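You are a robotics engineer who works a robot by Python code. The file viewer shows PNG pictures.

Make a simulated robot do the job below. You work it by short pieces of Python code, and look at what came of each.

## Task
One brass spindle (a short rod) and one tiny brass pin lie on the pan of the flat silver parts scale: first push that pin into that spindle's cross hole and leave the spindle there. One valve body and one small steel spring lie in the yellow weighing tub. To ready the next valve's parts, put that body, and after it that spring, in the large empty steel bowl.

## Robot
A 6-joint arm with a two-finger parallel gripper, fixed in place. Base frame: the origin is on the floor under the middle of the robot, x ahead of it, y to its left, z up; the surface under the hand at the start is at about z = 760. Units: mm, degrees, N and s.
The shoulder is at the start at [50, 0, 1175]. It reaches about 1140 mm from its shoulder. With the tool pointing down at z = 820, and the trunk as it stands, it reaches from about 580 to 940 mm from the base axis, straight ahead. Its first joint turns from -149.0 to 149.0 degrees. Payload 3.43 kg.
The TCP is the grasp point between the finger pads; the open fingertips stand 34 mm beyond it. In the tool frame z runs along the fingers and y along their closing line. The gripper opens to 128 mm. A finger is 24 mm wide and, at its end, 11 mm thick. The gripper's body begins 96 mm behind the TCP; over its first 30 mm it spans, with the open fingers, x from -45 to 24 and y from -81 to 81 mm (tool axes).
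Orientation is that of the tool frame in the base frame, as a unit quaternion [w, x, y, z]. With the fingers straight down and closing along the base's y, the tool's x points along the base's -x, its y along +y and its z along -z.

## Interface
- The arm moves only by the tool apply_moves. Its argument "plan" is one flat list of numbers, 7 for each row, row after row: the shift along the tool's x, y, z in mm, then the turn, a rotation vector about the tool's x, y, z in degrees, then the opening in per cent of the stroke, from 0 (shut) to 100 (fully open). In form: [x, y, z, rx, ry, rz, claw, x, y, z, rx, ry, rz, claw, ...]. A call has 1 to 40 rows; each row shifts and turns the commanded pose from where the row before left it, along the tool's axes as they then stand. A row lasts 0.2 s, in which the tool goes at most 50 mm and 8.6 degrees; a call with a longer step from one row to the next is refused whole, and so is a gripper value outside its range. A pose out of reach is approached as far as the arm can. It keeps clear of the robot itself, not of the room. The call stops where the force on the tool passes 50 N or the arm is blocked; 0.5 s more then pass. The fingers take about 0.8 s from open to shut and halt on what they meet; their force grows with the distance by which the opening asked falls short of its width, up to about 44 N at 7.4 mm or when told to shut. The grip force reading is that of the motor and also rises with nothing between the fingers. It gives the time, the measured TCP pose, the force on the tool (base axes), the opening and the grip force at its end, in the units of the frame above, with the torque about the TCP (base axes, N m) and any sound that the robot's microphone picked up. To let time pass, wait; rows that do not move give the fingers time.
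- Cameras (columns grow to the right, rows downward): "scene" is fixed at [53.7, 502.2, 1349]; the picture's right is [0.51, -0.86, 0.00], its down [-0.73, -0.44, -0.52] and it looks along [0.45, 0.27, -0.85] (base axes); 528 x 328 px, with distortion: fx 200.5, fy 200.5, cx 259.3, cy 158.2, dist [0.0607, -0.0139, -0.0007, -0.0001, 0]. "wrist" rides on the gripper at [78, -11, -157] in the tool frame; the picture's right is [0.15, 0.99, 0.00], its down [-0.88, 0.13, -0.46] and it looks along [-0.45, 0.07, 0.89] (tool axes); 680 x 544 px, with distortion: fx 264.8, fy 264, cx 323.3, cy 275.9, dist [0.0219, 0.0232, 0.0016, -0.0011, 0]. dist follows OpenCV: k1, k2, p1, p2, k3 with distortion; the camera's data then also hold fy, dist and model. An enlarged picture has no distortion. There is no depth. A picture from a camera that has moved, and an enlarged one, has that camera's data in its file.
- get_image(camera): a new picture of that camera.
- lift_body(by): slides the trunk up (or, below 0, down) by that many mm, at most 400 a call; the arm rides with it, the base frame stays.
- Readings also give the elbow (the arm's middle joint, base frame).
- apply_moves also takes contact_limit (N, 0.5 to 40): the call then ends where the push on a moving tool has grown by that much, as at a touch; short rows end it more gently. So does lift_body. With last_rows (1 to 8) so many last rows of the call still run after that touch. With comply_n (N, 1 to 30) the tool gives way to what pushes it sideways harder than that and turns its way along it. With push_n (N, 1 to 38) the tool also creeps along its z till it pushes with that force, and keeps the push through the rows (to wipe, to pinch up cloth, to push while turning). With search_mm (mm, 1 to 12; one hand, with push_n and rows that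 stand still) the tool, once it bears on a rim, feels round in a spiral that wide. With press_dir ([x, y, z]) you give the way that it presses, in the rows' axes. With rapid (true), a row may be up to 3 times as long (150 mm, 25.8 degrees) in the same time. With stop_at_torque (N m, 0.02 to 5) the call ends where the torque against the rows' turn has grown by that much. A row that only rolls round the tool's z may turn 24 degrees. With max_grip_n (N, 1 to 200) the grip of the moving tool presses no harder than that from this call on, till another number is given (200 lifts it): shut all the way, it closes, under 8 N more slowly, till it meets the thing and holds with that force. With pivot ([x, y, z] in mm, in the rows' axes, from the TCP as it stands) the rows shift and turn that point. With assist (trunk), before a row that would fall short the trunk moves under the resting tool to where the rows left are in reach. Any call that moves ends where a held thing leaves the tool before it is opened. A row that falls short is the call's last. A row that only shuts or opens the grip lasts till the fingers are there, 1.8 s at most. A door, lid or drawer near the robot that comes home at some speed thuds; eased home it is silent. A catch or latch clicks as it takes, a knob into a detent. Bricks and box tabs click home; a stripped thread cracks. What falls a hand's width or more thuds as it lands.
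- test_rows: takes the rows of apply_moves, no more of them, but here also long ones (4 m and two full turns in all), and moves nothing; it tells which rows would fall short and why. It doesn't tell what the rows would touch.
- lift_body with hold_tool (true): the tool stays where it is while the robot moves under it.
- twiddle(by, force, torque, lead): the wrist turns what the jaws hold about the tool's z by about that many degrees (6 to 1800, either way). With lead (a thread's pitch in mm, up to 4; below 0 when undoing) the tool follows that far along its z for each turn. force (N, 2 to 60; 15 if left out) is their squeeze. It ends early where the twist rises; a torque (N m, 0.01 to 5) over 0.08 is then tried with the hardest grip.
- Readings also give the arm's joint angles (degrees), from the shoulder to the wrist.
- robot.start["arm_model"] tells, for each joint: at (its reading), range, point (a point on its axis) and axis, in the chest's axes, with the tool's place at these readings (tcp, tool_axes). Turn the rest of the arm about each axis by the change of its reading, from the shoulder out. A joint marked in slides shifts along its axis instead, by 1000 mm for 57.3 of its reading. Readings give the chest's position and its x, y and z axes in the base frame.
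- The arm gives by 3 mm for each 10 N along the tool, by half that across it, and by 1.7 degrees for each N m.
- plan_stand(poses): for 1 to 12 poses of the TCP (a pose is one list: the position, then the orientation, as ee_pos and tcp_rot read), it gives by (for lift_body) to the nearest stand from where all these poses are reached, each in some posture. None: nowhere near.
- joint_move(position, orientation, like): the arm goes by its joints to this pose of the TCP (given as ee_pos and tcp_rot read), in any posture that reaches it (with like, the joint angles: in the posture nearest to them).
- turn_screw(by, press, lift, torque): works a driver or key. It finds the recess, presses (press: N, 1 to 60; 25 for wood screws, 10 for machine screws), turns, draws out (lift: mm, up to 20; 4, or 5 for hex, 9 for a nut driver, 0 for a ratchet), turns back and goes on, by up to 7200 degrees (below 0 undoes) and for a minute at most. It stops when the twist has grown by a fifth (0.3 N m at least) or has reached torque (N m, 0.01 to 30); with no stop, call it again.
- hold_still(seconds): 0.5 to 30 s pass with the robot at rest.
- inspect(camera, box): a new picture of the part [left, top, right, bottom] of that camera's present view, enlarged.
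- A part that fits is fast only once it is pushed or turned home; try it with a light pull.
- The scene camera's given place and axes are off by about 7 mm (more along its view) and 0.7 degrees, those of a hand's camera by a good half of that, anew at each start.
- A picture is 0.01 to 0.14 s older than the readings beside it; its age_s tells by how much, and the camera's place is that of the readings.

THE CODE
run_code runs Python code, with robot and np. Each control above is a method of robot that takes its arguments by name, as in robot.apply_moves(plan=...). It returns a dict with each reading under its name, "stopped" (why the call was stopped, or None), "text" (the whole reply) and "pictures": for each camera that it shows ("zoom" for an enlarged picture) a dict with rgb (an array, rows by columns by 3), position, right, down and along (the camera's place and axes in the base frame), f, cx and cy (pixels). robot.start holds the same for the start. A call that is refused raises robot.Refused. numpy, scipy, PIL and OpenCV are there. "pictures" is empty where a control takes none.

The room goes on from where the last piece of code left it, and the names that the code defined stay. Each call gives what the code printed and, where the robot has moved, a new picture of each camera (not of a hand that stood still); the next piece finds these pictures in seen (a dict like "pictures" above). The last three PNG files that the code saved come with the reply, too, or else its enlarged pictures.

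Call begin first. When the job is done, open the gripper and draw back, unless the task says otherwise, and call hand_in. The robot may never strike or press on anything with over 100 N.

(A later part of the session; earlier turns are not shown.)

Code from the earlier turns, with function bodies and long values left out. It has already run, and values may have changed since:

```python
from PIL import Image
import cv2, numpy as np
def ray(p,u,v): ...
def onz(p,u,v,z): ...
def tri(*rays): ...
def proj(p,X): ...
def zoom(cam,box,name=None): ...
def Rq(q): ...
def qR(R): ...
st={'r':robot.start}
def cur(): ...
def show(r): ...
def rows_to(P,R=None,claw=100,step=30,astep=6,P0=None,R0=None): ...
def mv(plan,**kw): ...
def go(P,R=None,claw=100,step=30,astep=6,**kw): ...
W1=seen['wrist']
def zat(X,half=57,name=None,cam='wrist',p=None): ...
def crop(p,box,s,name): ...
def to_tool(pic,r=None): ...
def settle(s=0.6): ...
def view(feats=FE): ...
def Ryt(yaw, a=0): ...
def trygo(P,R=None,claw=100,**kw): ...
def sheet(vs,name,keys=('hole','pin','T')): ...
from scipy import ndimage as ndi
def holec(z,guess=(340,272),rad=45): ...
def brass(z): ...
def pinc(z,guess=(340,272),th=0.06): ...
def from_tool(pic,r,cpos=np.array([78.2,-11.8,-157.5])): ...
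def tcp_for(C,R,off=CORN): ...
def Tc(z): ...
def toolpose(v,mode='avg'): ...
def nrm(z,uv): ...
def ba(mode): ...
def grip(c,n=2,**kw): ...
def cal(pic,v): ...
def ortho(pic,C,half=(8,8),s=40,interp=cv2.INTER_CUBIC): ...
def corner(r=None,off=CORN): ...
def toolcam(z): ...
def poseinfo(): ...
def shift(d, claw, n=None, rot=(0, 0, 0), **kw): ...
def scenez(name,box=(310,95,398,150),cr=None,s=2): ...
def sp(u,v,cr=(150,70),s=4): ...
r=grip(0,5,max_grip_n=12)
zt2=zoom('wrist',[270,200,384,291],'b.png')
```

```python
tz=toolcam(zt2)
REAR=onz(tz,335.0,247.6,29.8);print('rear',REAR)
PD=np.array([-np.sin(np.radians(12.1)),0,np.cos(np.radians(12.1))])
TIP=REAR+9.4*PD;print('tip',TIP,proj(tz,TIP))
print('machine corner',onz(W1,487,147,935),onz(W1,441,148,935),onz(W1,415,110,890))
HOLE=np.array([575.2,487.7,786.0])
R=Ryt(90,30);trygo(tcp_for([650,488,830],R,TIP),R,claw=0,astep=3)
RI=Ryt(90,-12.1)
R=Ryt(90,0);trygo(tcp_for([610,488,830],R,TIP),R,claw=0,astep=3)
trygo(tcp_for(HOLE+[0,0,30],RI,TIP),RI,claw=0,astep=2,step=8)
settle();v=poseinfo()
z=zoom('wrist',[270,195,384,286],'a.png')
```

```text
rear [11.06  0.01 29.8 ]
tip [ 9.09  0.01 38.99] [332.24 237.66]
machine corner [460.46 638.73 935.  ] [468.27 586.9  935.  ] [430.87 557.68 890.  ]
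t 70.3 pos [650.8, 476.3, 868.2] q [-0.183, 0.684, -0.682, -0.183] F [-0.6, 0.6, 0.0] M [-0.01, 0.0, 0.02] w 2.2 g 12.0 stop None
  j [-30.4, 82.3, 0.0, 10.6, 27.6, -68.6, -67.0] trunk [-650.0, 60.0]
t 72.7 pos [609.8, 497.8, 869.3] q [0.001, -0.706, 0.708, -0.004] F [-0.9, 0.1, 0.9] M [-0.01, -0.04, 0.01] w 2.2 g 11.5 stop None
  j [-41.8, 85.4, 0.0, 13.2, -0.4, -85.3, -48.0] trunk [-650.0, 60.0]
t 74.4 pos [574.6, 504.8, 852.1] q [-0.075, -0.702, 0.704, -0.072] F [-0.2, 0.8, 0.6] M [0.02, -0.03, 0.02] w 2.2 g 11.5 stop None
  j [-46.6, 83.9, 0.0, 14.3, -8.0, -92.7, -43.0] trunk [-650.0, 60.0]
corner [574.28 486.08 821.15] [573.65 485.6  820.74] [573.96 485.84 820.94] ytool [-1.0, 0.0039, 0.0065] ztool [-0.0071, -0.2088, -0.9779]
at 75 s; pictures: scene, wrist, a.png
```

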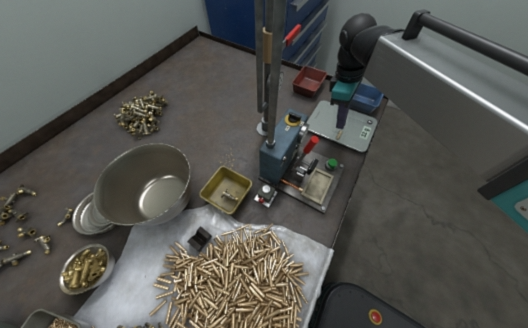

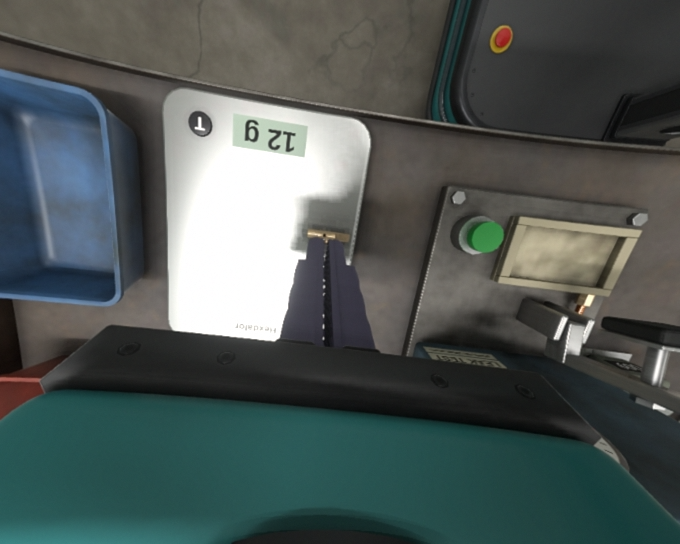

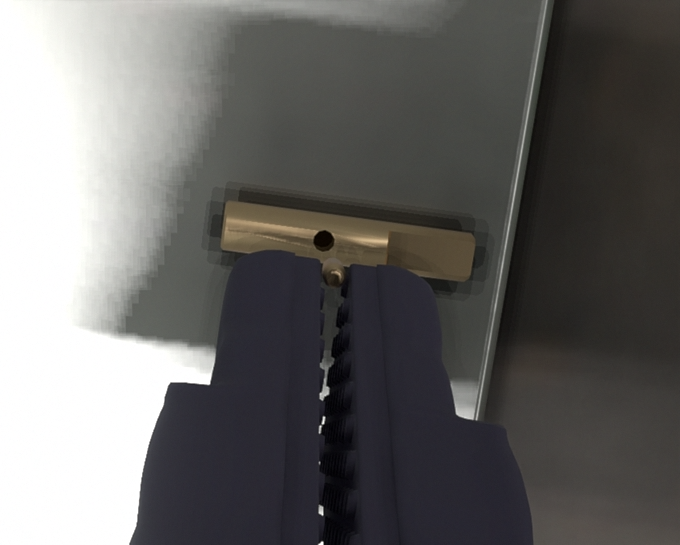

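```python
BOX=[270,195,384,286]
AXZ=HOLE[2]-3.7
def edge1(prof,xs,rising=True):
    g=np.gradient(ndi.gaussian_filter1d(prof,1.5))*(1 if rising else -1);k=np.argmax(g)
    lo,hi=max(k-3,0),min(k+4,len(g));w=np.clip(g[lo:hi],0,None)**2
    return (xs[lo:hi]*w).sum()/w.sum()
def meas(name=None,holeguess=None,verbose=True):
    r=st['r'];z=zoom('wrist',BOX);v={'r':r,'w':z};p,R=toolpose(v);q=cal(z,v)
    tip=p+R.apply(TIP)
    s=20;C=np.array([tip[0],tip[1],AXZ]);im=ortho(q,C,(32,12),s)
    xs=np.arange(-32,32,1/s);ys=np.arange(12,-12,-1/s)
    f=ndi.gaussian_filter(im.astype(float),(1,1,0));b=(f[...,0]-f[...,2])/(f.sum(2)+30)
    # near (-y) silhouette
    E=[]
    for x0 in(-17,-13,-9,-5,5,9):
        i=int((x0+32)*s);pr=b[:,i-20:i+20].mean(1);sel=ys<0.5
        E.append((x0,edge1(pr[sel],ys[sel],False)))
    E=np.array(E);k,y0=np.polyfit(E[:,0],E[:,1],1)
    def band(x,a,c):
        yy=y0+k*x;return (ys>yy+a)&(ys<yy+c)
    sel=xs>8;xr=edge1(b[band(15,1.5,3.0)][:,sel].mean(0),xs[sel],False)
    sel=xs<-14;xl=edge1(b[band(-22,1.5,3.0)][:,sel].mean(0),xs[sel],True)
    out=dict(tip=tip,y0=y0,k=k,xr=xr,xl=xl,h=tip[2]-HOLE[2],z=z,q=q,im=im,R=R)
    if holeguess is not None:
        c,e=holec(z,holeguess,8);out['hole']=onz(q,*c,HOLE[2]-0.15)-tip
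    if 'OFF' in globals():
        out['d']=np.array([(xr+xl)/2+OFF[0],y0+OFF[1]])
    if verbose: print('tip',tip,'h %.2f y0 %.2f k %.3f xr %.2f xl %.2f len %.2f'%(out['h'],y0,k,xr,xl,xr-xl),'hole',out.get('hole'),'d',out.get('d'),'axis',np.round(R.apply(PD),3).tolist())
    if name:
        im=im.copy();P=lambda x,y:(int((x+32)*s),int((12-y)*s))
        cv2.line(im,P(-30,y0-30*k),P(30,y0+30*k),(0,255,0),1)
        for x in(xr,xl):cv2.line(im,P(x,-8),P(x,8),(0,255,0),1)
        cv2.drawMarker(im,P(0,0),(255,0,0),cv2.MARKER_CROSS,20,1)
        Image.fromarray(im).save(name)
    return out
m=meas('a.png',(324,241))
OFF=np.array([m['hole'][0]-(m['xr']+m['xl'])/2,m['hole'][1]-m['y0']]);print(OFF)
crop(m['z'],(290,215,390,305),9,'b.png');print(proj(toolcam(m['z']),TIP),proj(toolcam(m['z']),REAR))
```

```text
tip [573.93 487.64 815.45] h 29.45 y0 -3.95 k -0.004 xr 15.41 xl -23.14 len 38.54 hole [  0.02   0.04 -29.6 ] d None axis [-0.006, 0.001, -1.0]
[3.89 3.99]
[332.24 267.16] [335.  277.1]
at 75 s; pictures: a.png, b.png
```

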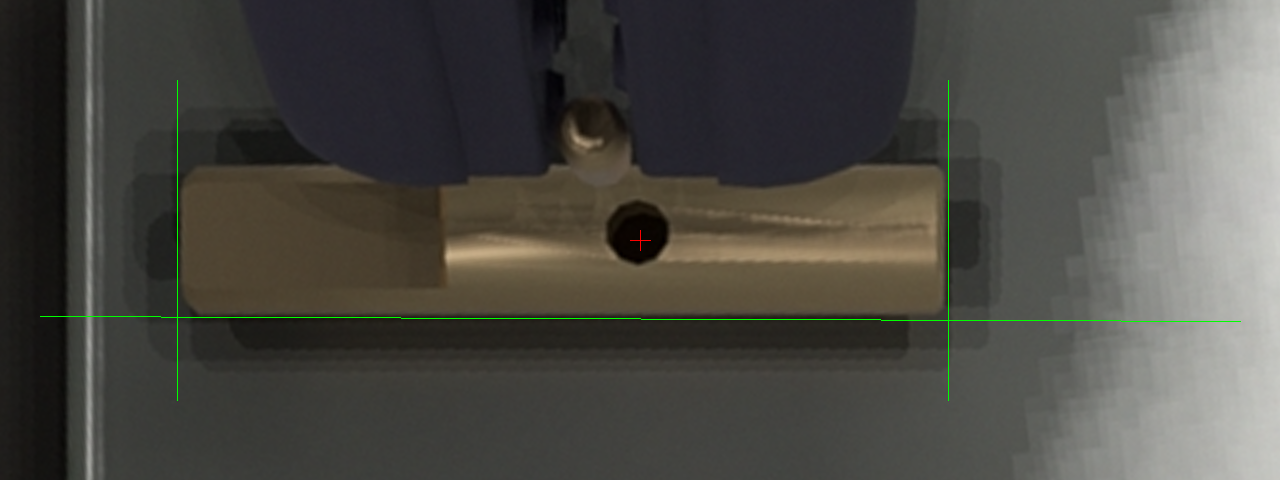

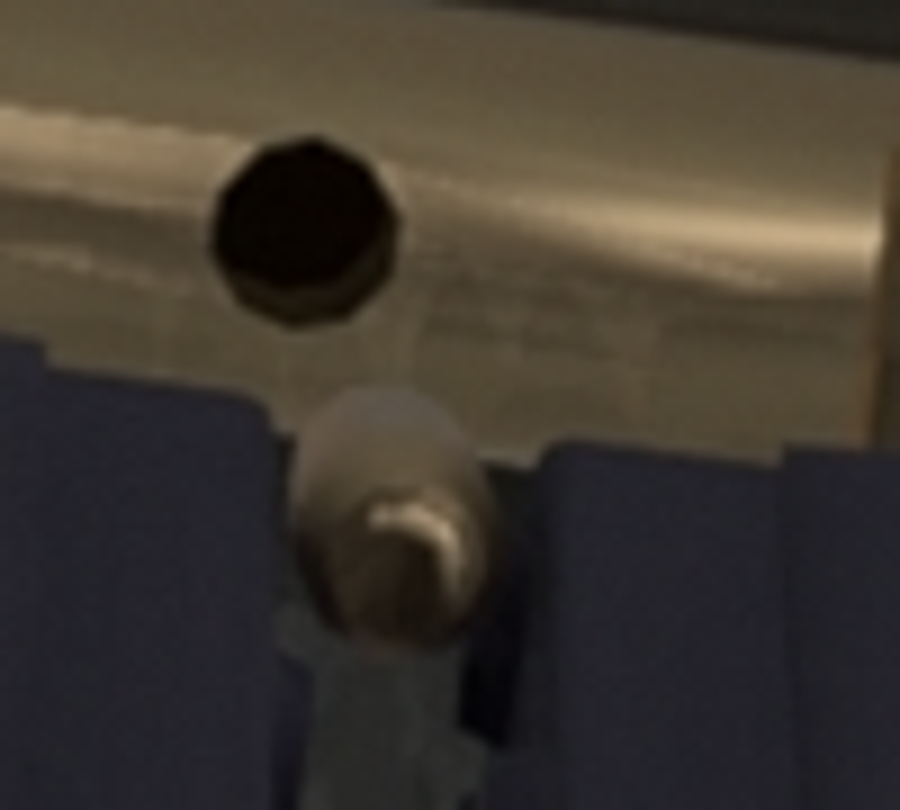

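```python
shift([0,0,-15],0,n=10);settle();m=meas()
settle(1);m=meas()
shift([m['d'][0],m['d'][1],-8],0,n=10);settle();m=meas()
settle(1);m=meas('a.png')
```

```text
t 77.3 pos [576.7, 504.8, 836.8] q [-0.075, -0.702, 0.704, -0.072] F [-0.4, -0.1, -0.7] M [0.01, -0.02, -0.01] w 2.2 g 12.1 stop None
  j [-46.5, 82.7, 0.0, 14.4, -8.0, -91.7, -42.9] trunk [-650.0, 60.0]
tip [574.88 487.56 800.23] h 14.23 y0 -3.22 k 0.013 xr 15.29 xl -23.35 len 38.64 hole None d [-0.15  0.77] axis [-0.005, 0.002, -1.0]
tip [574.88 487.55 800.23] h 14.23 y0 -3.23 k 0.013 xr 15.26 xl -23.35 len 38.60 hole None d [-0.16  0.76] axis [-0.005, 0.002, -1.0]
t 81.2 pos [575.4, 504.4, 827.5] q [-0.076, -0.703, 0.704, -0.072] F [-0.7, -0.2, 0.0] M [-0.02, 0.04, -0.02] w 2.2 g 12.4 stop None
  j [-46.5, 82.1, 0.0, 14.5, -8.0, -91.1, -42.8] trunk [-650.0, 60.0]
tip [575.05 487.69 791.44] h 5.44 y0 -3.82 k 0.004 xr 15.38 xl -23.16 len 38.54 hole None d [-0.    0.17] axis [-0.006, 0.002, -1.0]
tip [575.05 487.63 791.54] h 5.54 y0 -3.66 k 0.014 xr 15.38 xl -23.15 len 38.53 hole None d [0.   0.33] axis [-0.006, 0.002, -1.0]
at 83 s; pictures: scene, wrist, a.png
```

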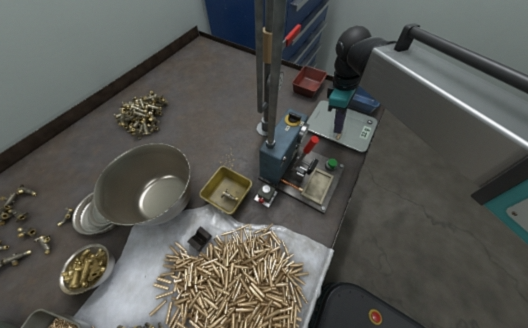

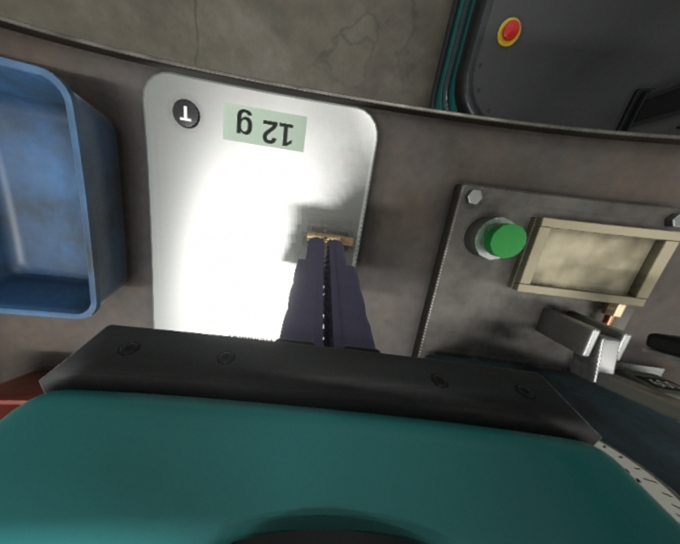

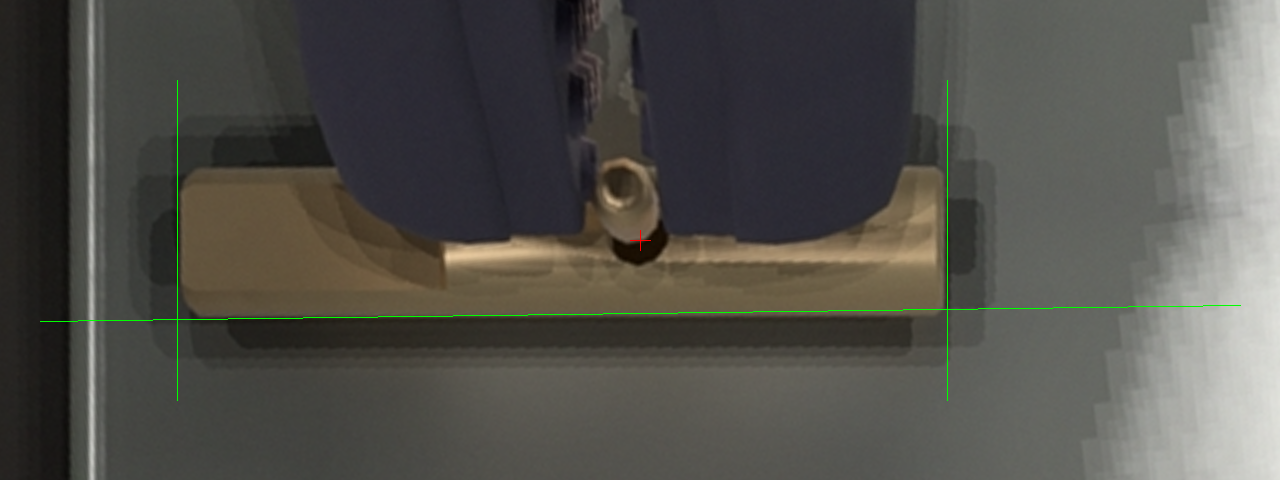

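```python
def meas(name=None,verbose=True,y_guess=-3.75):
    r=st['r'];z=zoom('wrist',BOX);v={'r':r,'w':z};p,R=toolpose(v);q=cal(z,v)
    tip=p+R.apply(TIP)
    s=20;C=np.array([tip[0],tip[1],AXZ]);im=ortho(q,C,(32,12),s)
    xs=np.arange(-32,32,1/s);ys=np.arange(12,-12,-1/s)
    f=ndi.gaussian_filter(im.astype(float),(1,1,0));b=f[...,0]-0.7*f[...,2]
    E=[]
    for x0 in(-17,-13,-9,-5,5,9):
        i=int((x0+32)*s);pr=b[:,i-20:i+20].mean(1);sel=(ys<y_guess+1.6)&(ys>y_guess-2.5)
        E.append((x0,edge1(pr[sel],ys[sel],False)))
    E=np.array(E);k,y0=np.polyfit(E[:,0],E[:,1],1);e=np.abs(E[:,1]-y0-k*E[:,0]).max()
    def band(x,a,c):
        yy=y0+k*x;return (ys>yy+a)&(ys<yy+c)
    sel=xs>11;xr=edge1(b[band(15,1.5,2.8)][:,sel].mean(0),xs[sel],False)
    sel=xs<-18;xl=edge1(b[band(-22,1.5,2.8)][:,sel].mean(0),xs[sel],True)
    d=np.array([(xr+xl)/2+3.89,y0+3.75])
    out=dict(tip=tip,y0=y0,k=k,xr=xr,xl=xl,h=tip[2]-HOLE[2],z=z,q=q,im=im,R=R,d=d)
    if verbose: print('tip',tip,'h %.2f k %.3f e %.2f len %.2f'%(out['h'],k,e,xr-xl),'d',d,'axis',np.round(R.apply(PD),3).tolist(),'meanF',r.get('mean force'))
    if name:
        im=im.copy();P=lambda x,y:(int((x+32)*s),int((12-y)*s))
        cv2.line(im,P(-30,y0-30*k),P(30,y0+30*k),(0,255,0),1)
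        for x in(xr,xl):cv2.line(im,P(x,-8),P(x,8),(0,255,0),1)
        cv2.drawMarker(im,P(0,0),(255,0,0),cv2.MARKER_CROSS,20,1)
        Image.fromarray(im).save(name)
    return out
m=meas()
shift([m['d'][0],m['d'][1],-2],0,n=8);settle();m=meas()
shift([0,0,-1.8],0,n=8);settle();m=meas('a.png')
```

```text
tip [575.05 487.63 791.54] h 5.54 k 0.002 e 0.01 len 38.20 d [-0.01 -0.02] axis [-0.006, 0.002, -1.0] meanF [0.09, 0.17, 0.03]
t 84.5 pos [574.7, 505.0, 827.3] q [-0.076, -0.703, 0.704, -0.072] F [0.0, -0.9, 0.6] M [-0.01, 0.01, 0.01] w 2.2 g 11.8 stop None
  j [-46.6, 82.0, 0.0, 14.5, -8.0, -91.1, -42.8] trunk [-650.0, 60.0]
tip [574.1  488.03 790.93] h 4.93 k 0.002 e 0.00 len 38.30 d [ 0.05 -0.02] axis [-0.006, 0.002, -1.0] meanF [0.04, 0.07, -0.25]
t 86.8 pos [574.3, 503.8, 823.5] q [-0.076, -0.703, 0.704, -0.072] F [0.3, 0.9, -0.1] M [-0.01, -0.03, -0.01] w 2.2 g 11.9 stop None
  j [-46.5, 81.8, 0.0, 14.5, -8.0, -90.9, -42.8] trunk [-650.0, 60.0]
tip [574.06 486.63 788.02] h 2.02 k 0.002 e 0.01 len 38.17 d [-0.29  0.69] axis [-0.005, 0.002, -1.0] meanF [-0.18, -0.2, 0.21]
at 87 s; pictures: scene, wrist, a.png
```

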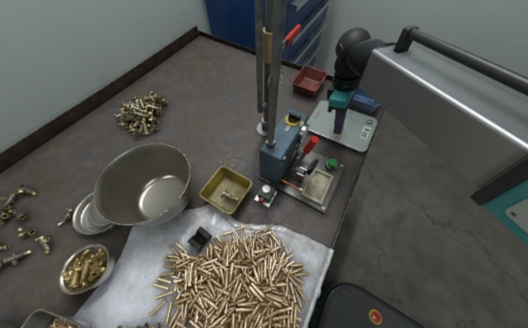

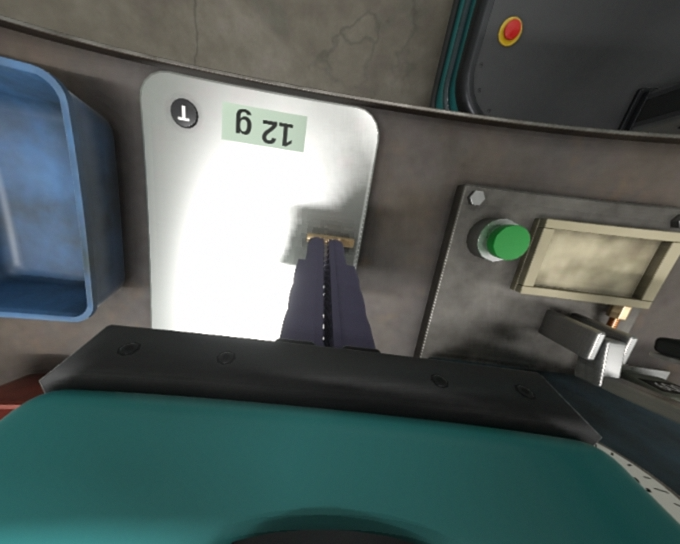

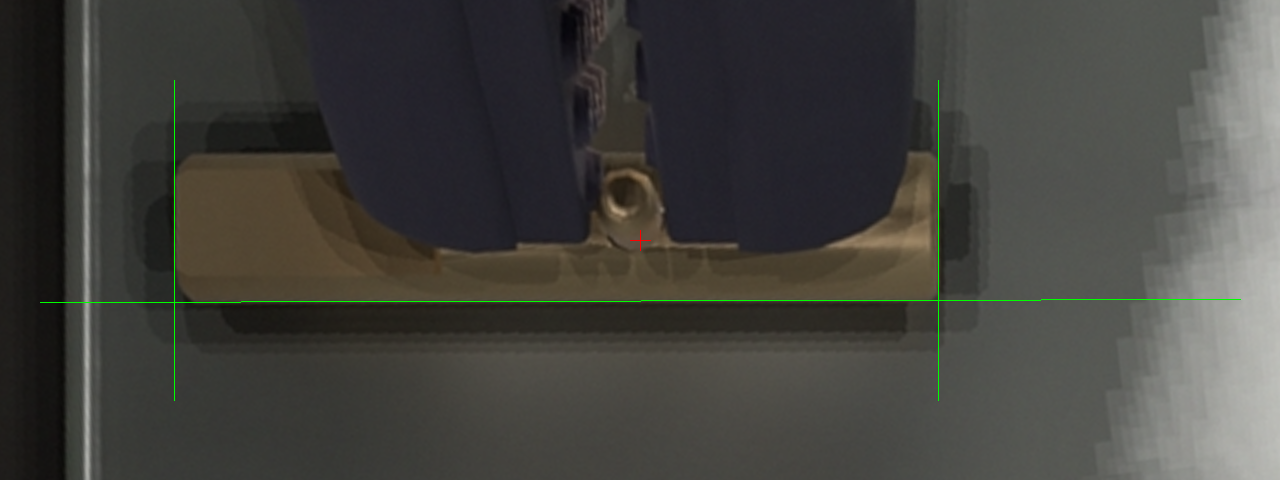

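```python
def qshift(d,n=4,claw=0,**kw):
    p,R=cur();d=np.array(d,float)
    row=list(R.inv().apply(d/n))+[0,0,0,claw]
    r=robot.apply_moves(plan=[float(x) for x in row]*n,**kw);st['r']=r
    if r['stopped']:print(r['stopped'])
    return r
for i in range(4):
    if np.linalg.norm(m['d'])<0.17:break
    qshift([0.6*m['d'][0],0.6*m['d'][1],0]);settle();m=meas('a.png')
```

```text
tip [574.72 487.91 788.12] h 2.12 k 0.001 e 0.01 len 38.24 d [ 0.31 -0.18] axis [-0.007, -0.0, -1.0] meanF [-0.09, 0.19, 0.06]
tip [574.73 487.91 788.12] h 2.12 k 0.001 e 0.00 len 38.23 d [ 0.31 -0.2 ] axis [-0.007, -0.0, -1.0] meanF [-0.24, -0.46, -0.1]
tip [574.72 487.91 788.12] h 2.12 k 0.001 e 0.01 len 38.23 d [ 0.31 -0.2 ] axis [-0.007, -0.0, -1.0] meanF [0.11, 0.3, -0.53]
tip [574.73 487.9  788.12] h 2.12 k 0.001 e 0.01 len 38.22 d [ 0.29 -0.2 ] axis [-0.007, -0.0, -1.0] meanF [-0.12, 0.12, -0.17]
at 94 s; pictures: scene, wrist, a.png
```

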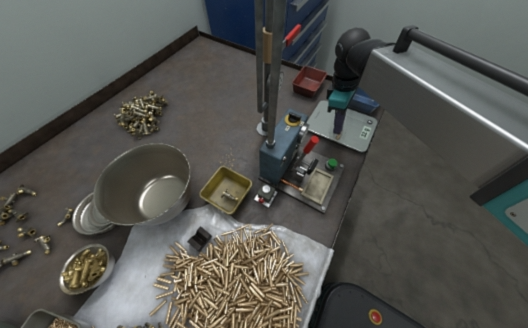

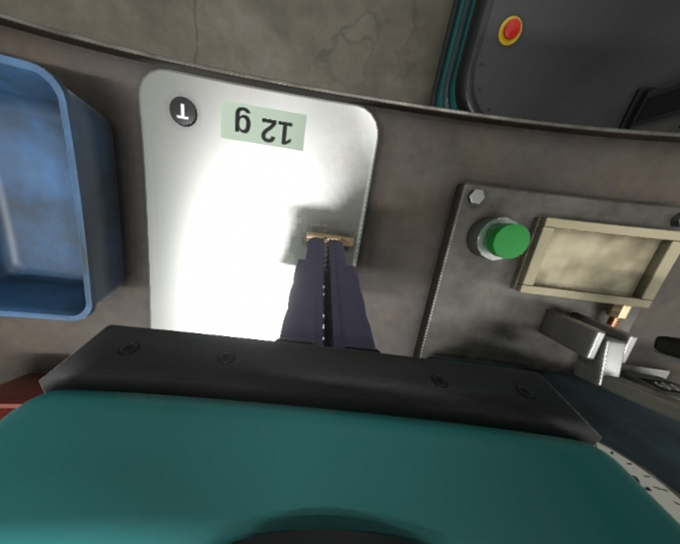

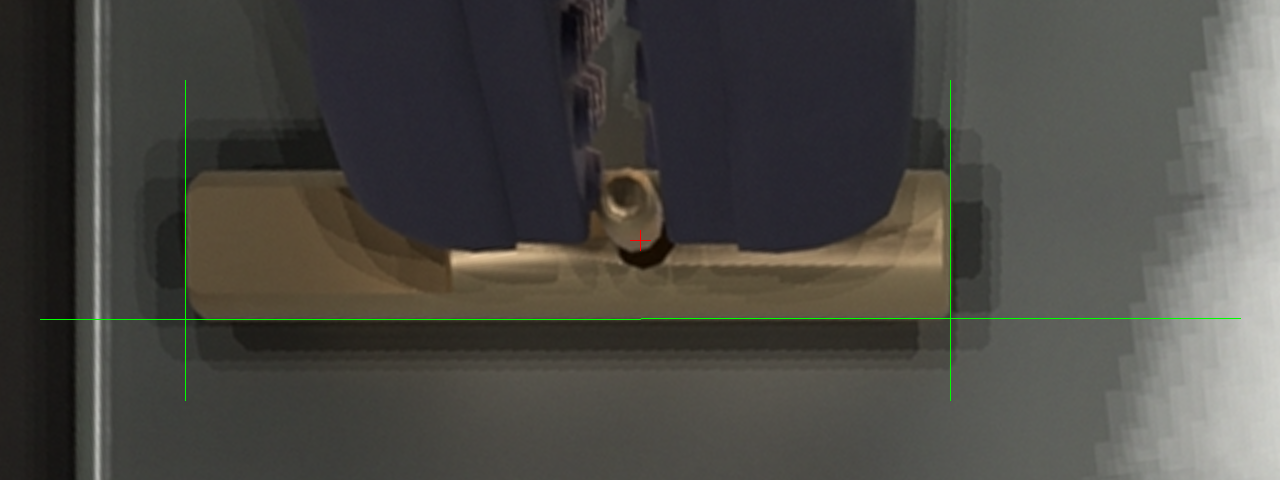

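```python
def disp():
    z=zoom('wrist',[215,90,329,181]);return cv2.resize(z['rgb'][::-1,::-1][150:500,100:680],(290,175))
log=[]
def step(d,n=4,claw=0,**kw):
    global m
    qshift(d,n,claw,**kw);settle();m=meas('a.png');log.append(np.hstack([cv2.resize(m['im'][100:400,440:840],(467,350)),np.vstack([disp(),np.zeros((175,290,3),np.uint8)])]))
    Image.fromarray(np.vstack(log[-3:])).save('b.png')
for i in range(2):
    step([0,0,-0.7],contact_limit=2)
    if np.linalg.norm(m['d'])>0.5:break
```

```text
tip [574.73 487.6  788.76] h 2.76 k 0.001 e 0.01 len 38.36 d [-0.19  0.7 ] axis [-0.006, -0.0, -1.0] meanF [-0.08, -0.13, 0.3]
at 95 s; pictures: scene, wrist, a.png, b.png
```

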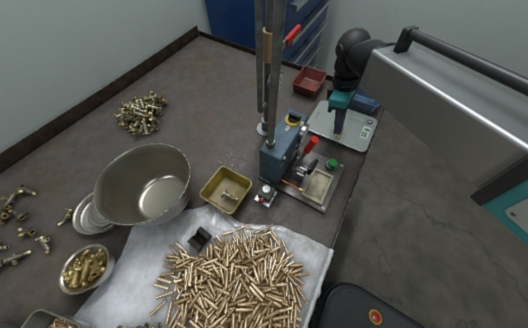

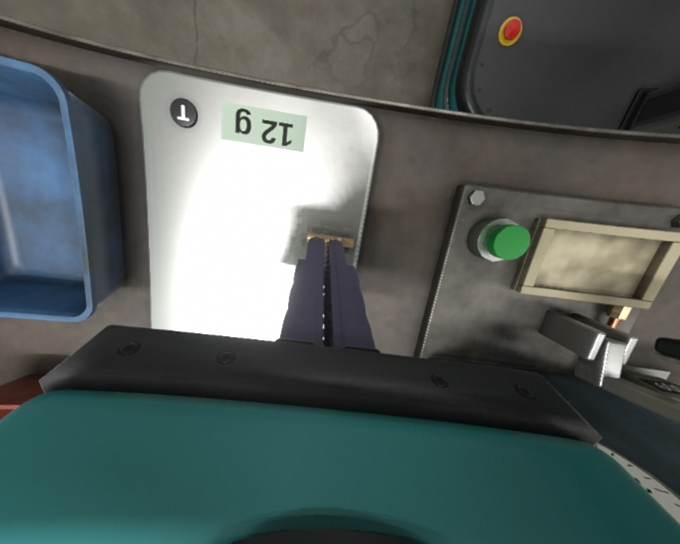

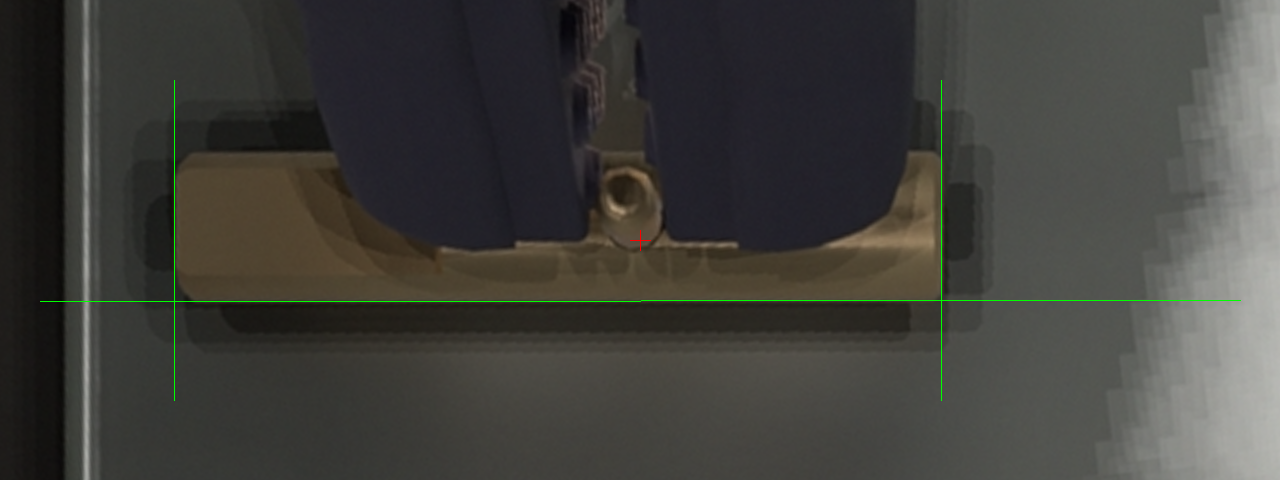

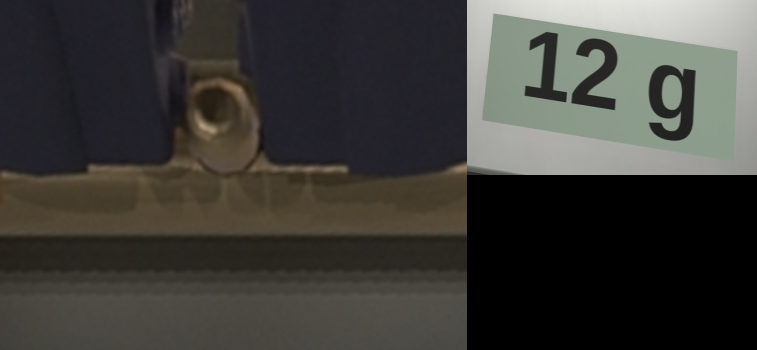

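```python
step([-0.1,0.35,-0.5],contact_limit=2);print(st['r']['joint angles'])
if np.linalg.norm(m['d'])<0.45:
    step([0,0,-0.5],contact_limit=2);print(st['r']['joint angles'])
```

```text
tip [574.05 486.83 786.82] h 0.82 k 0.001 e 0.01 len 38.22 d [-0.06  0.59] axis [-0.006, 0.0, -1.0] meanF [-0.16, 0.17, -0.11]
[-46.5, 81.7, 0.0, 14.5, -8.0, -90.8, -42.8]
at 97 s; pictures: scene, wrist, a.png, b.png
```

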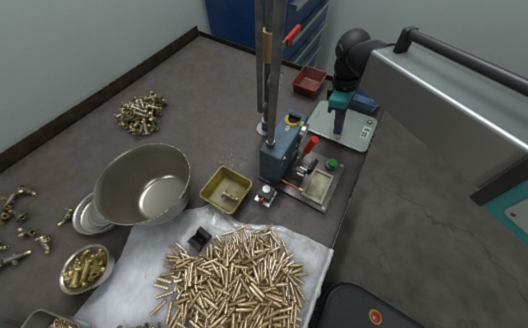

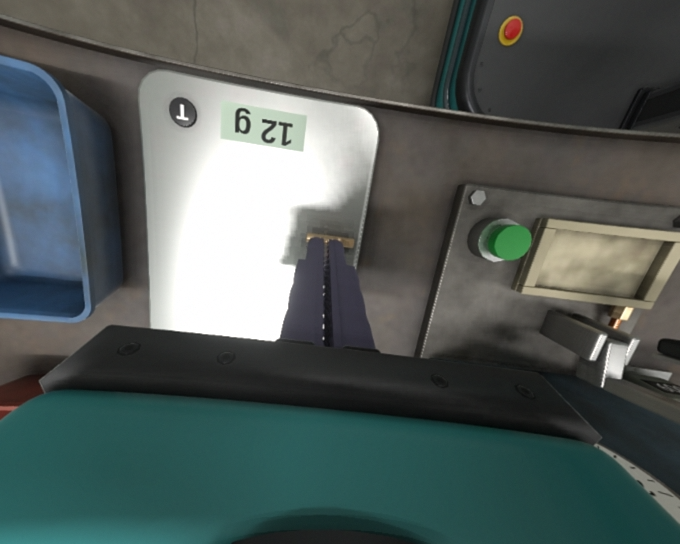

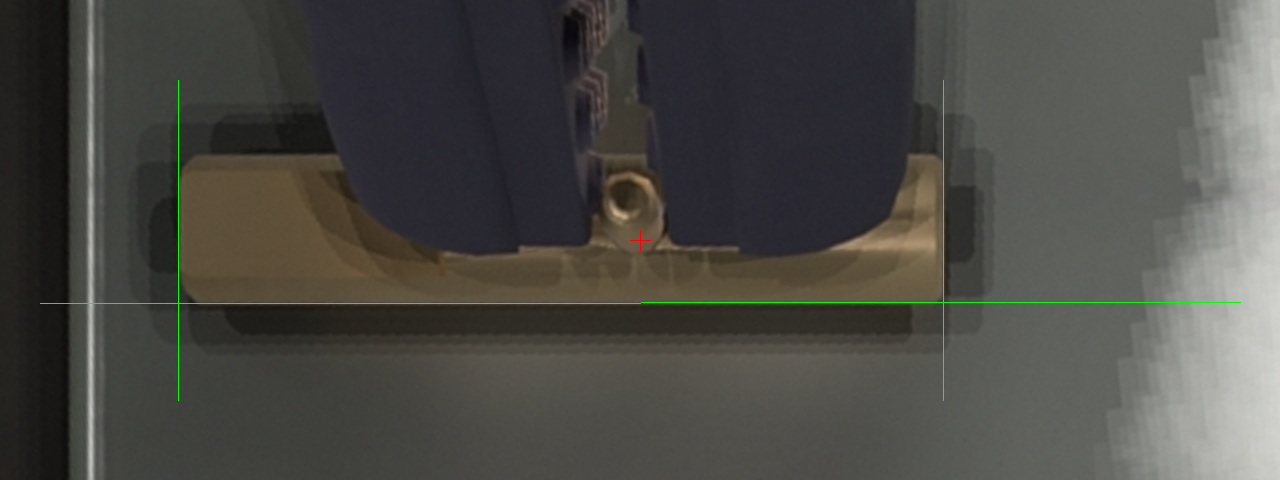

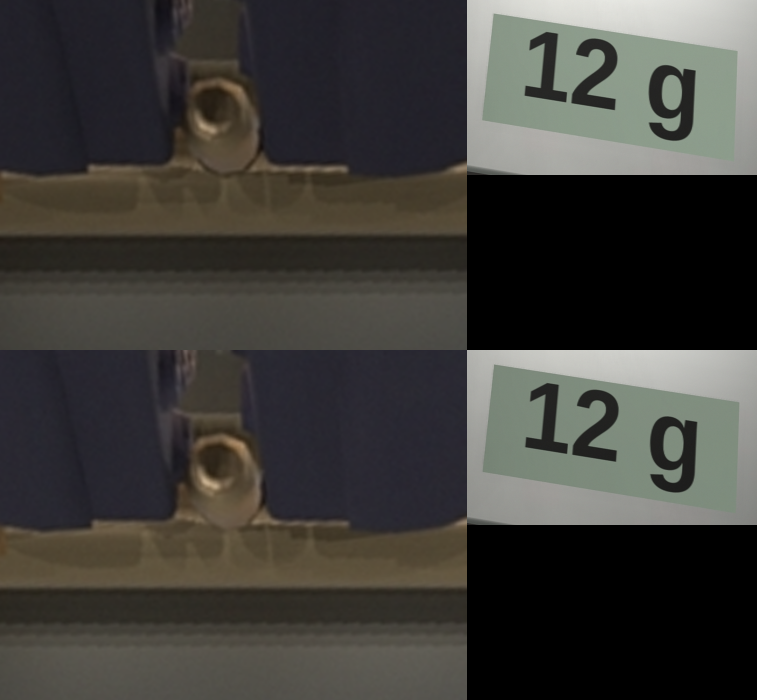

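```python
for i in range(3):
    step([0.08,0.25,0],contact_limit=2);print(st['r']['joint angles'])
    if m['d'][1]<0.3:break
```

```text
tip [574.71 489.05 787.09] h 1.09 k 0.001 e 0.00 len 38.16 d [ 0.22 -0.55] axis [-0.006, 0.001, -1.0] meanF [-0.15, 0.17, -0.15]
[-46.6, 81.8, 0.0, 14.6, -8.0, -90.8, -42.7]
at 99 s; pictures: scene, wrist, a.png, b.png
```

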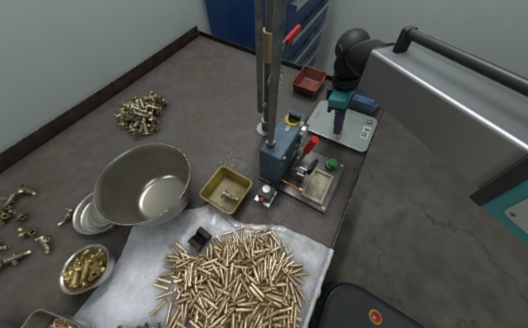

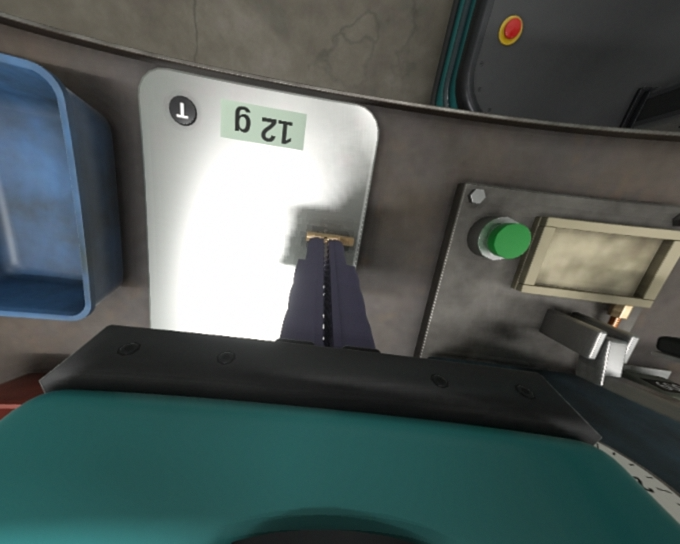

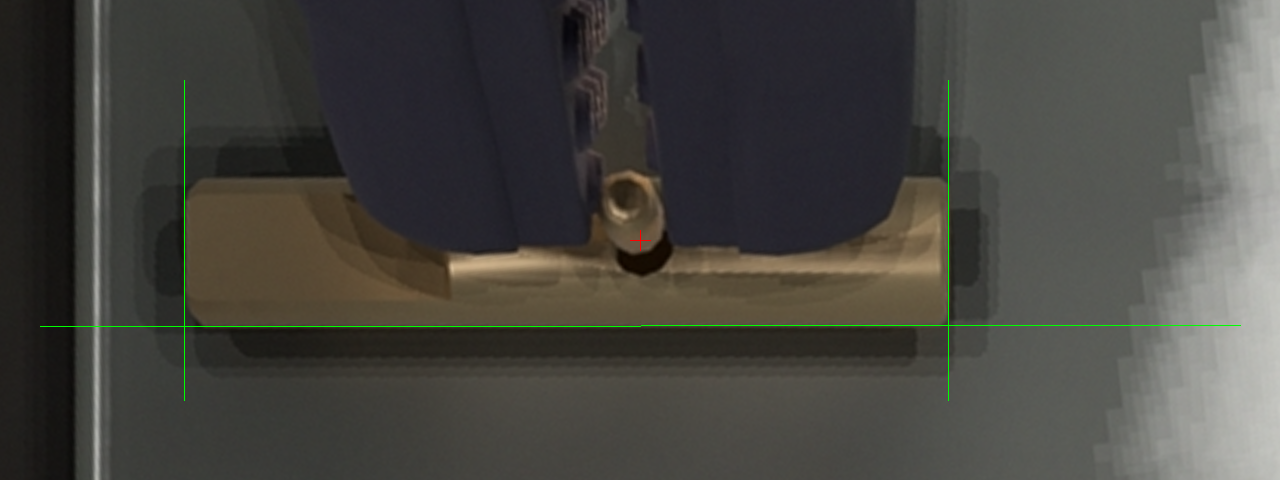

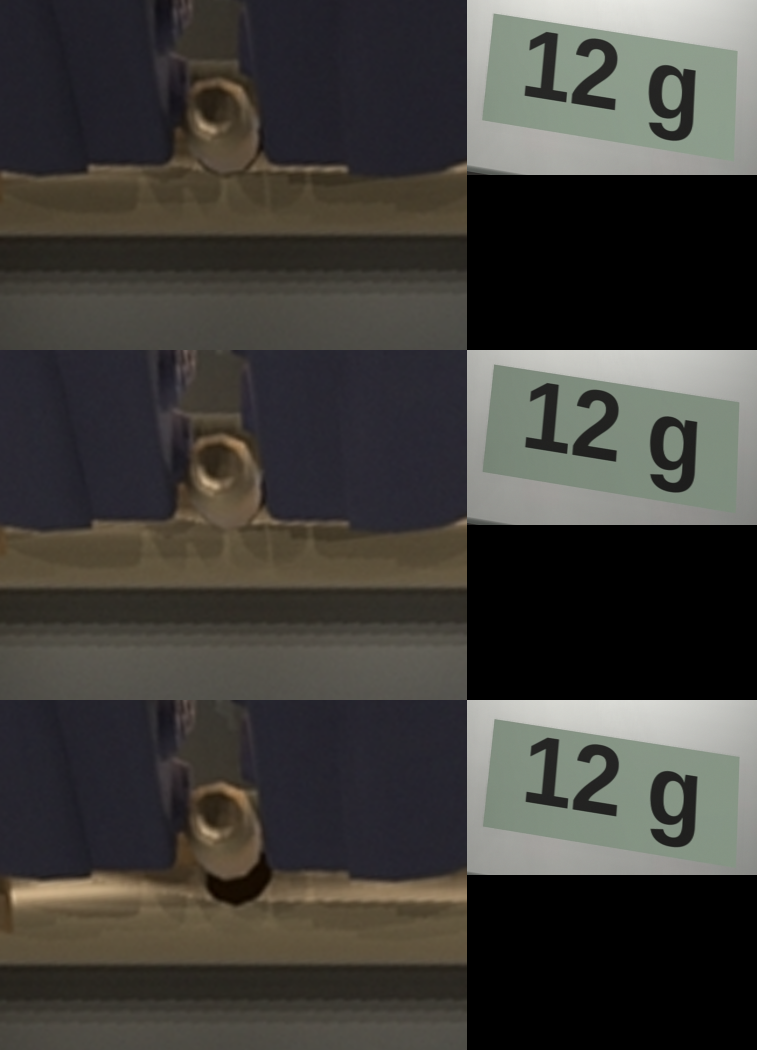

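```python
step([0,0,-0.6],contact_limit=2);print(st['r']['joint angles'])
```

```text
tip [574.71 489.05 787.09] h 1.09 k 0.001 e 0.00 len 38.19 d [ 0.23 -0.54] axis [-0.006, 0.0, -1.0] meanF [0.3, -0.14, 0.25]
[-46.6, 81.8, 0.0, 14.6, -8.0, -90.8, -42.7]
at 100 s; pictures: scene, wrist, a.png, b.png
```

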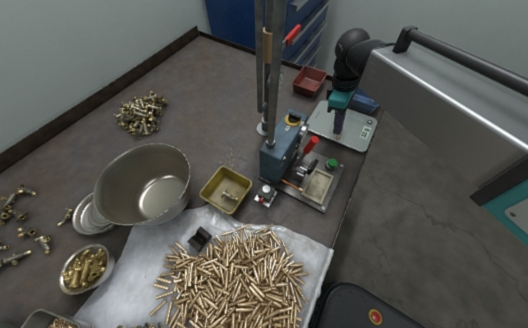

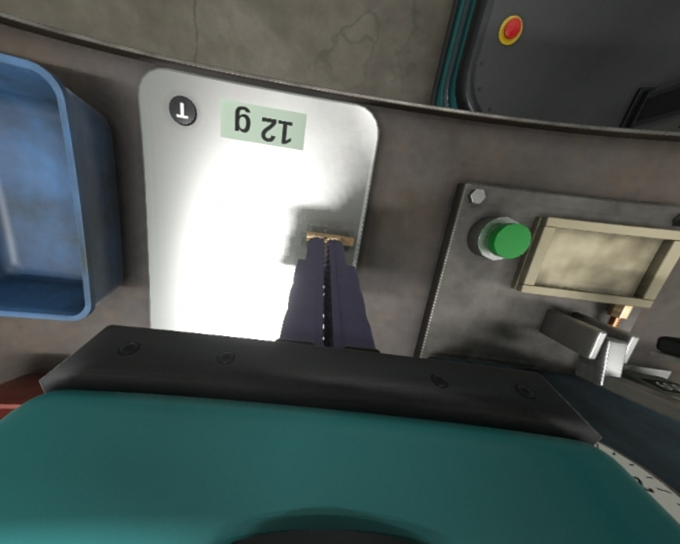

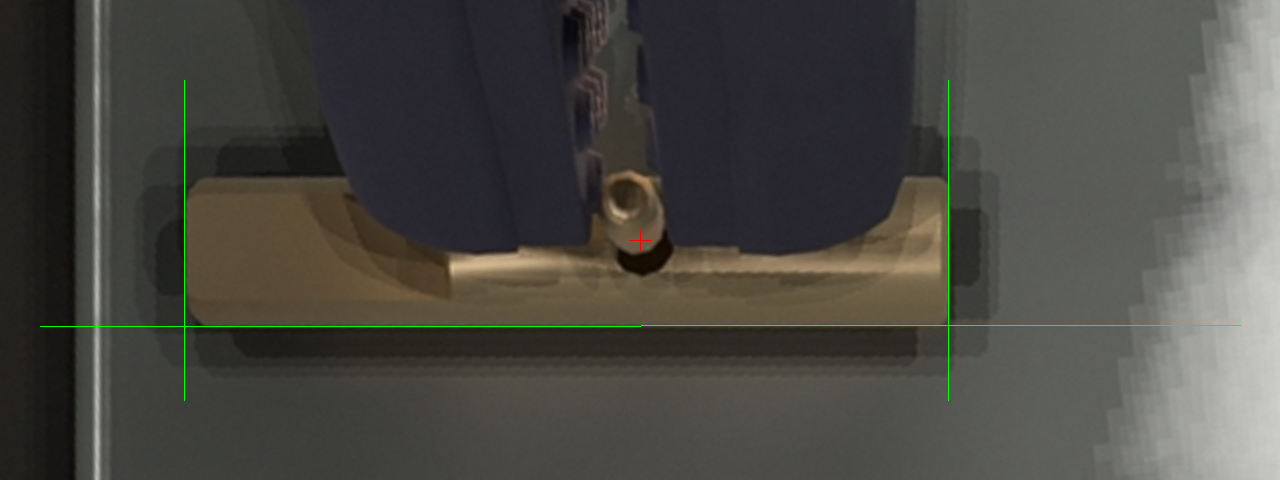

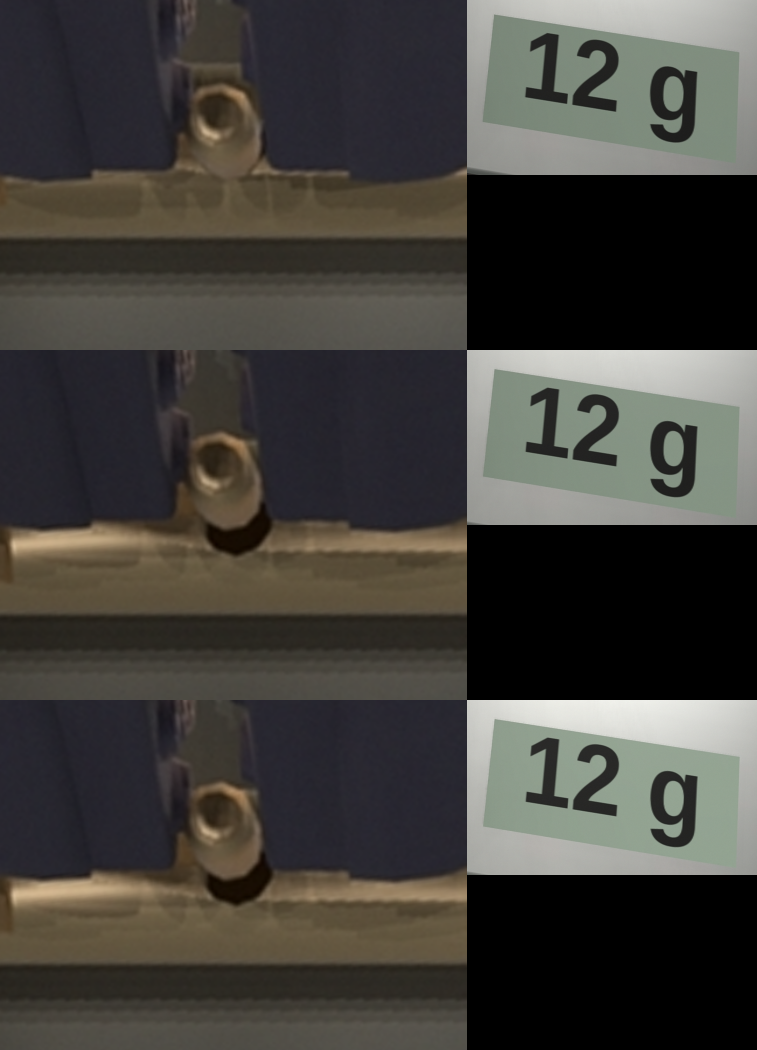

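```python
step([0,-0.1,-0.4],contact_limit=2);print(st['r']['joint angles'])
```

```text
tip [574.77 487.84 785.45] h -0.55 k 0.002 e 0.01 len 42.66 d [-1.95 -0.62] axis [-0.007, 0.001, -1.0] meanF [-0.4, 0.41, 0.11]
[-46.6, 81.7, 0.0, 14.6, -8.0, -90.8, -42.7]
at 102 s; pictures: scene, wrist, a.png, b.png
```

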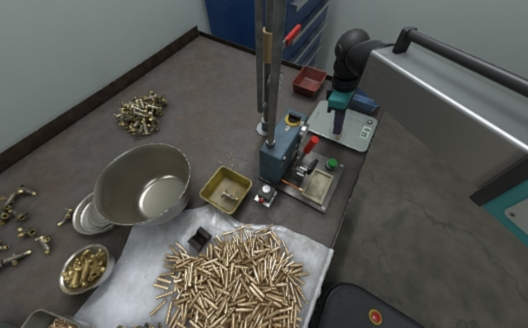

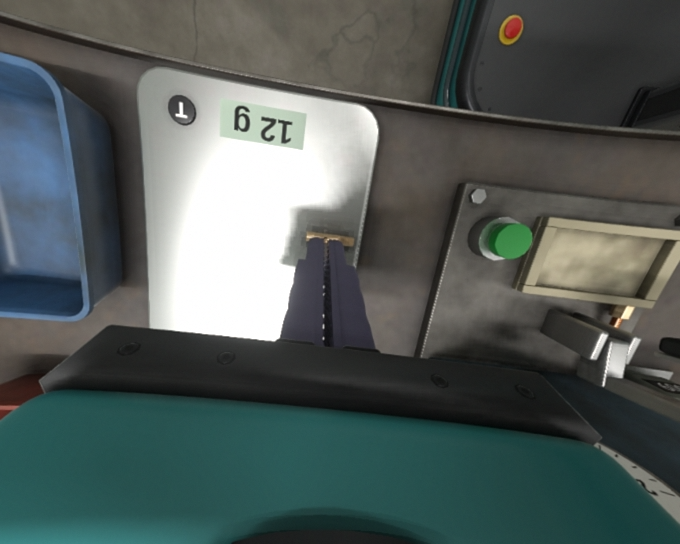

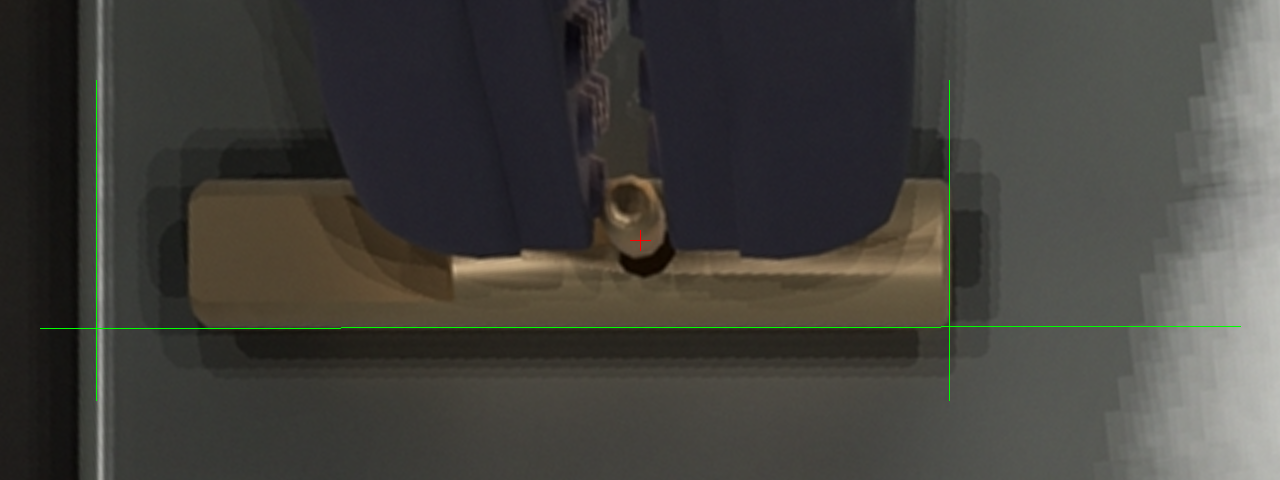

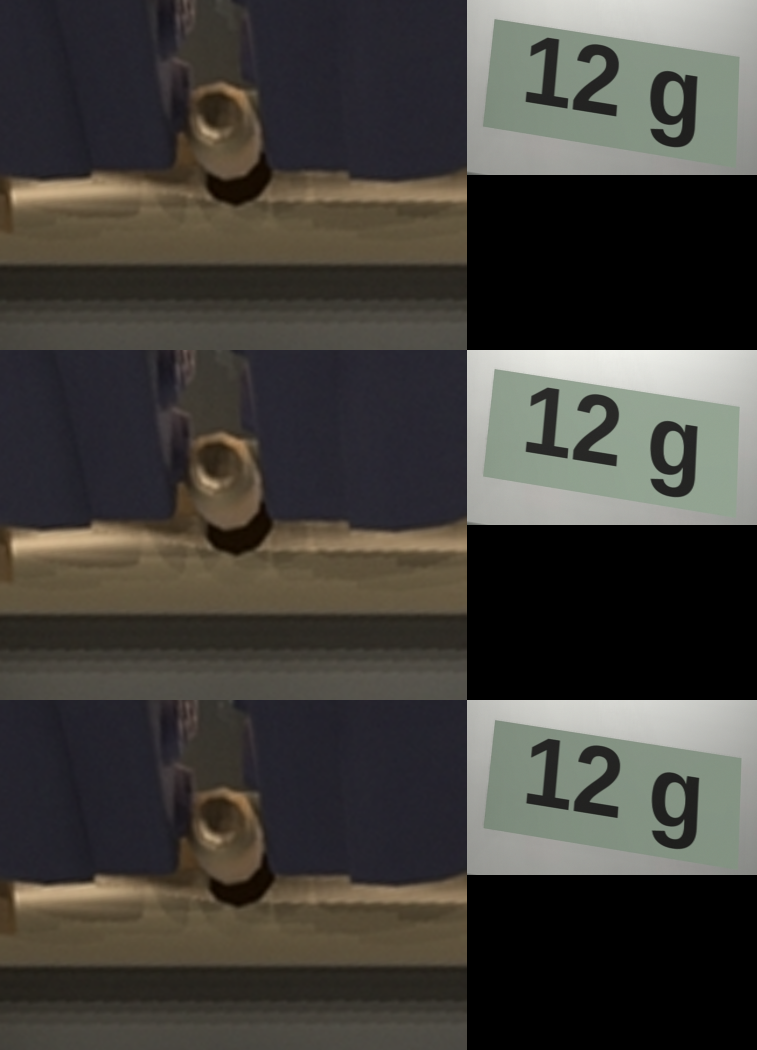

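```python
import inspect as _i
def meas(name=None,verbose=True,y_guess=-3.75):
    r=st['r'];z=zoom('wrist',BOX);v={'r':r,'w':z};p,R=toolpose(v);q=cal(z,v)
    tip=p+R.apply(TIP)
    s=20;C=np.array([tip[0],tip[1],AXZ]);im=ortho(q,C,(32,12),s)
    xs=np.arange(-32,32,1/s);ys=np.arange(12,-12,-1/s)
    f=ndi.gaussian_filter(im.astype(float),(1,1,0));b=f[...,0]-0.9*f[...,2]
    E=[]
    for x0 in(-17,-13,-9,-5,5,9):
        i=int((x0+32)*s);pr=b[:,i-20:i+20].mean(1);sel=(ys<y_guess+1.6)&(ys>y_guess-2.5)
        E.append((x0,edge1(pr[sel],ys[sel],False)))
    E=np.array(E);k,y0=np.polyfit(E[:,0],E[:,1],1);e=np.abs(E[:,1]-y0-k*E[:,0]).max()
    def band(x,a,c):
        yy=y0+k*x;return (ys>yy+a)&(ys<yy+c)
    sel=(xs>12)&(xs<18);xr=edge1(b[band(15,1.5,2.8)][:,sel].mean(0),xs[sel],False)
    sel=(xs<-20)&(xs>-25.5);xl=edge1(b[band(-22,1.5,2.8)][:,sel].mean(0),xs[sel],True)
    d=np.array([(xr+xl)/2+3.89,y0+3.75])
    out=dict(tip=tip,y0=y0,k=k,xr=xr,xl=xl,h=tip[2]-HOLE[2],z=z,q=q,im=im,R=R,d=d)
    if verbose: print('tip',tip,'h %.2f k %.3f e %.2f len %.2f'%(out['h'],k,e,xr-xl),'d',d,'meanF',r.get('mean force'),'w',r['width'])
    if name: Image.fromarray(im).save(name)
    return out
m=meas()
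for i in range(3):
    step([0.1,-0.17,0],contact_limit=2)
    if m['d'][1]>-0.35:break
```

```text
tip [574.77 487.84 785.45] h -0.55 k 0.001 e 0.02 len 38.09 d [ 0.34 -0.6 ] meanF [-0.4, 0.41, 0.11] w 2.2
tip [574.77 487.84 785.4 ] h -0.60 k 0.002 e 0.02 len 38.10 d [ 0.34 -0.6 ] meanF [-0.02, 0.12, -0.06] w 2.2
tip [574.76 487.84 785.4 ] h -0.60 k 0.001 e 0.02 len 38.09 d [ 0.35 -0.6 ] meanF [-0.2, -0.05, 0.27] w 2.2
tip [574.76 487.84 785.4 ] h -0.60 k 0.002 e 0.01 len 38.09 d [ 0.35 -0.6 ] meanF [-0.4, 0.12, -0.42] w 2.2
at 107 s; pictures: scene, wrist, a.png, b.png
```

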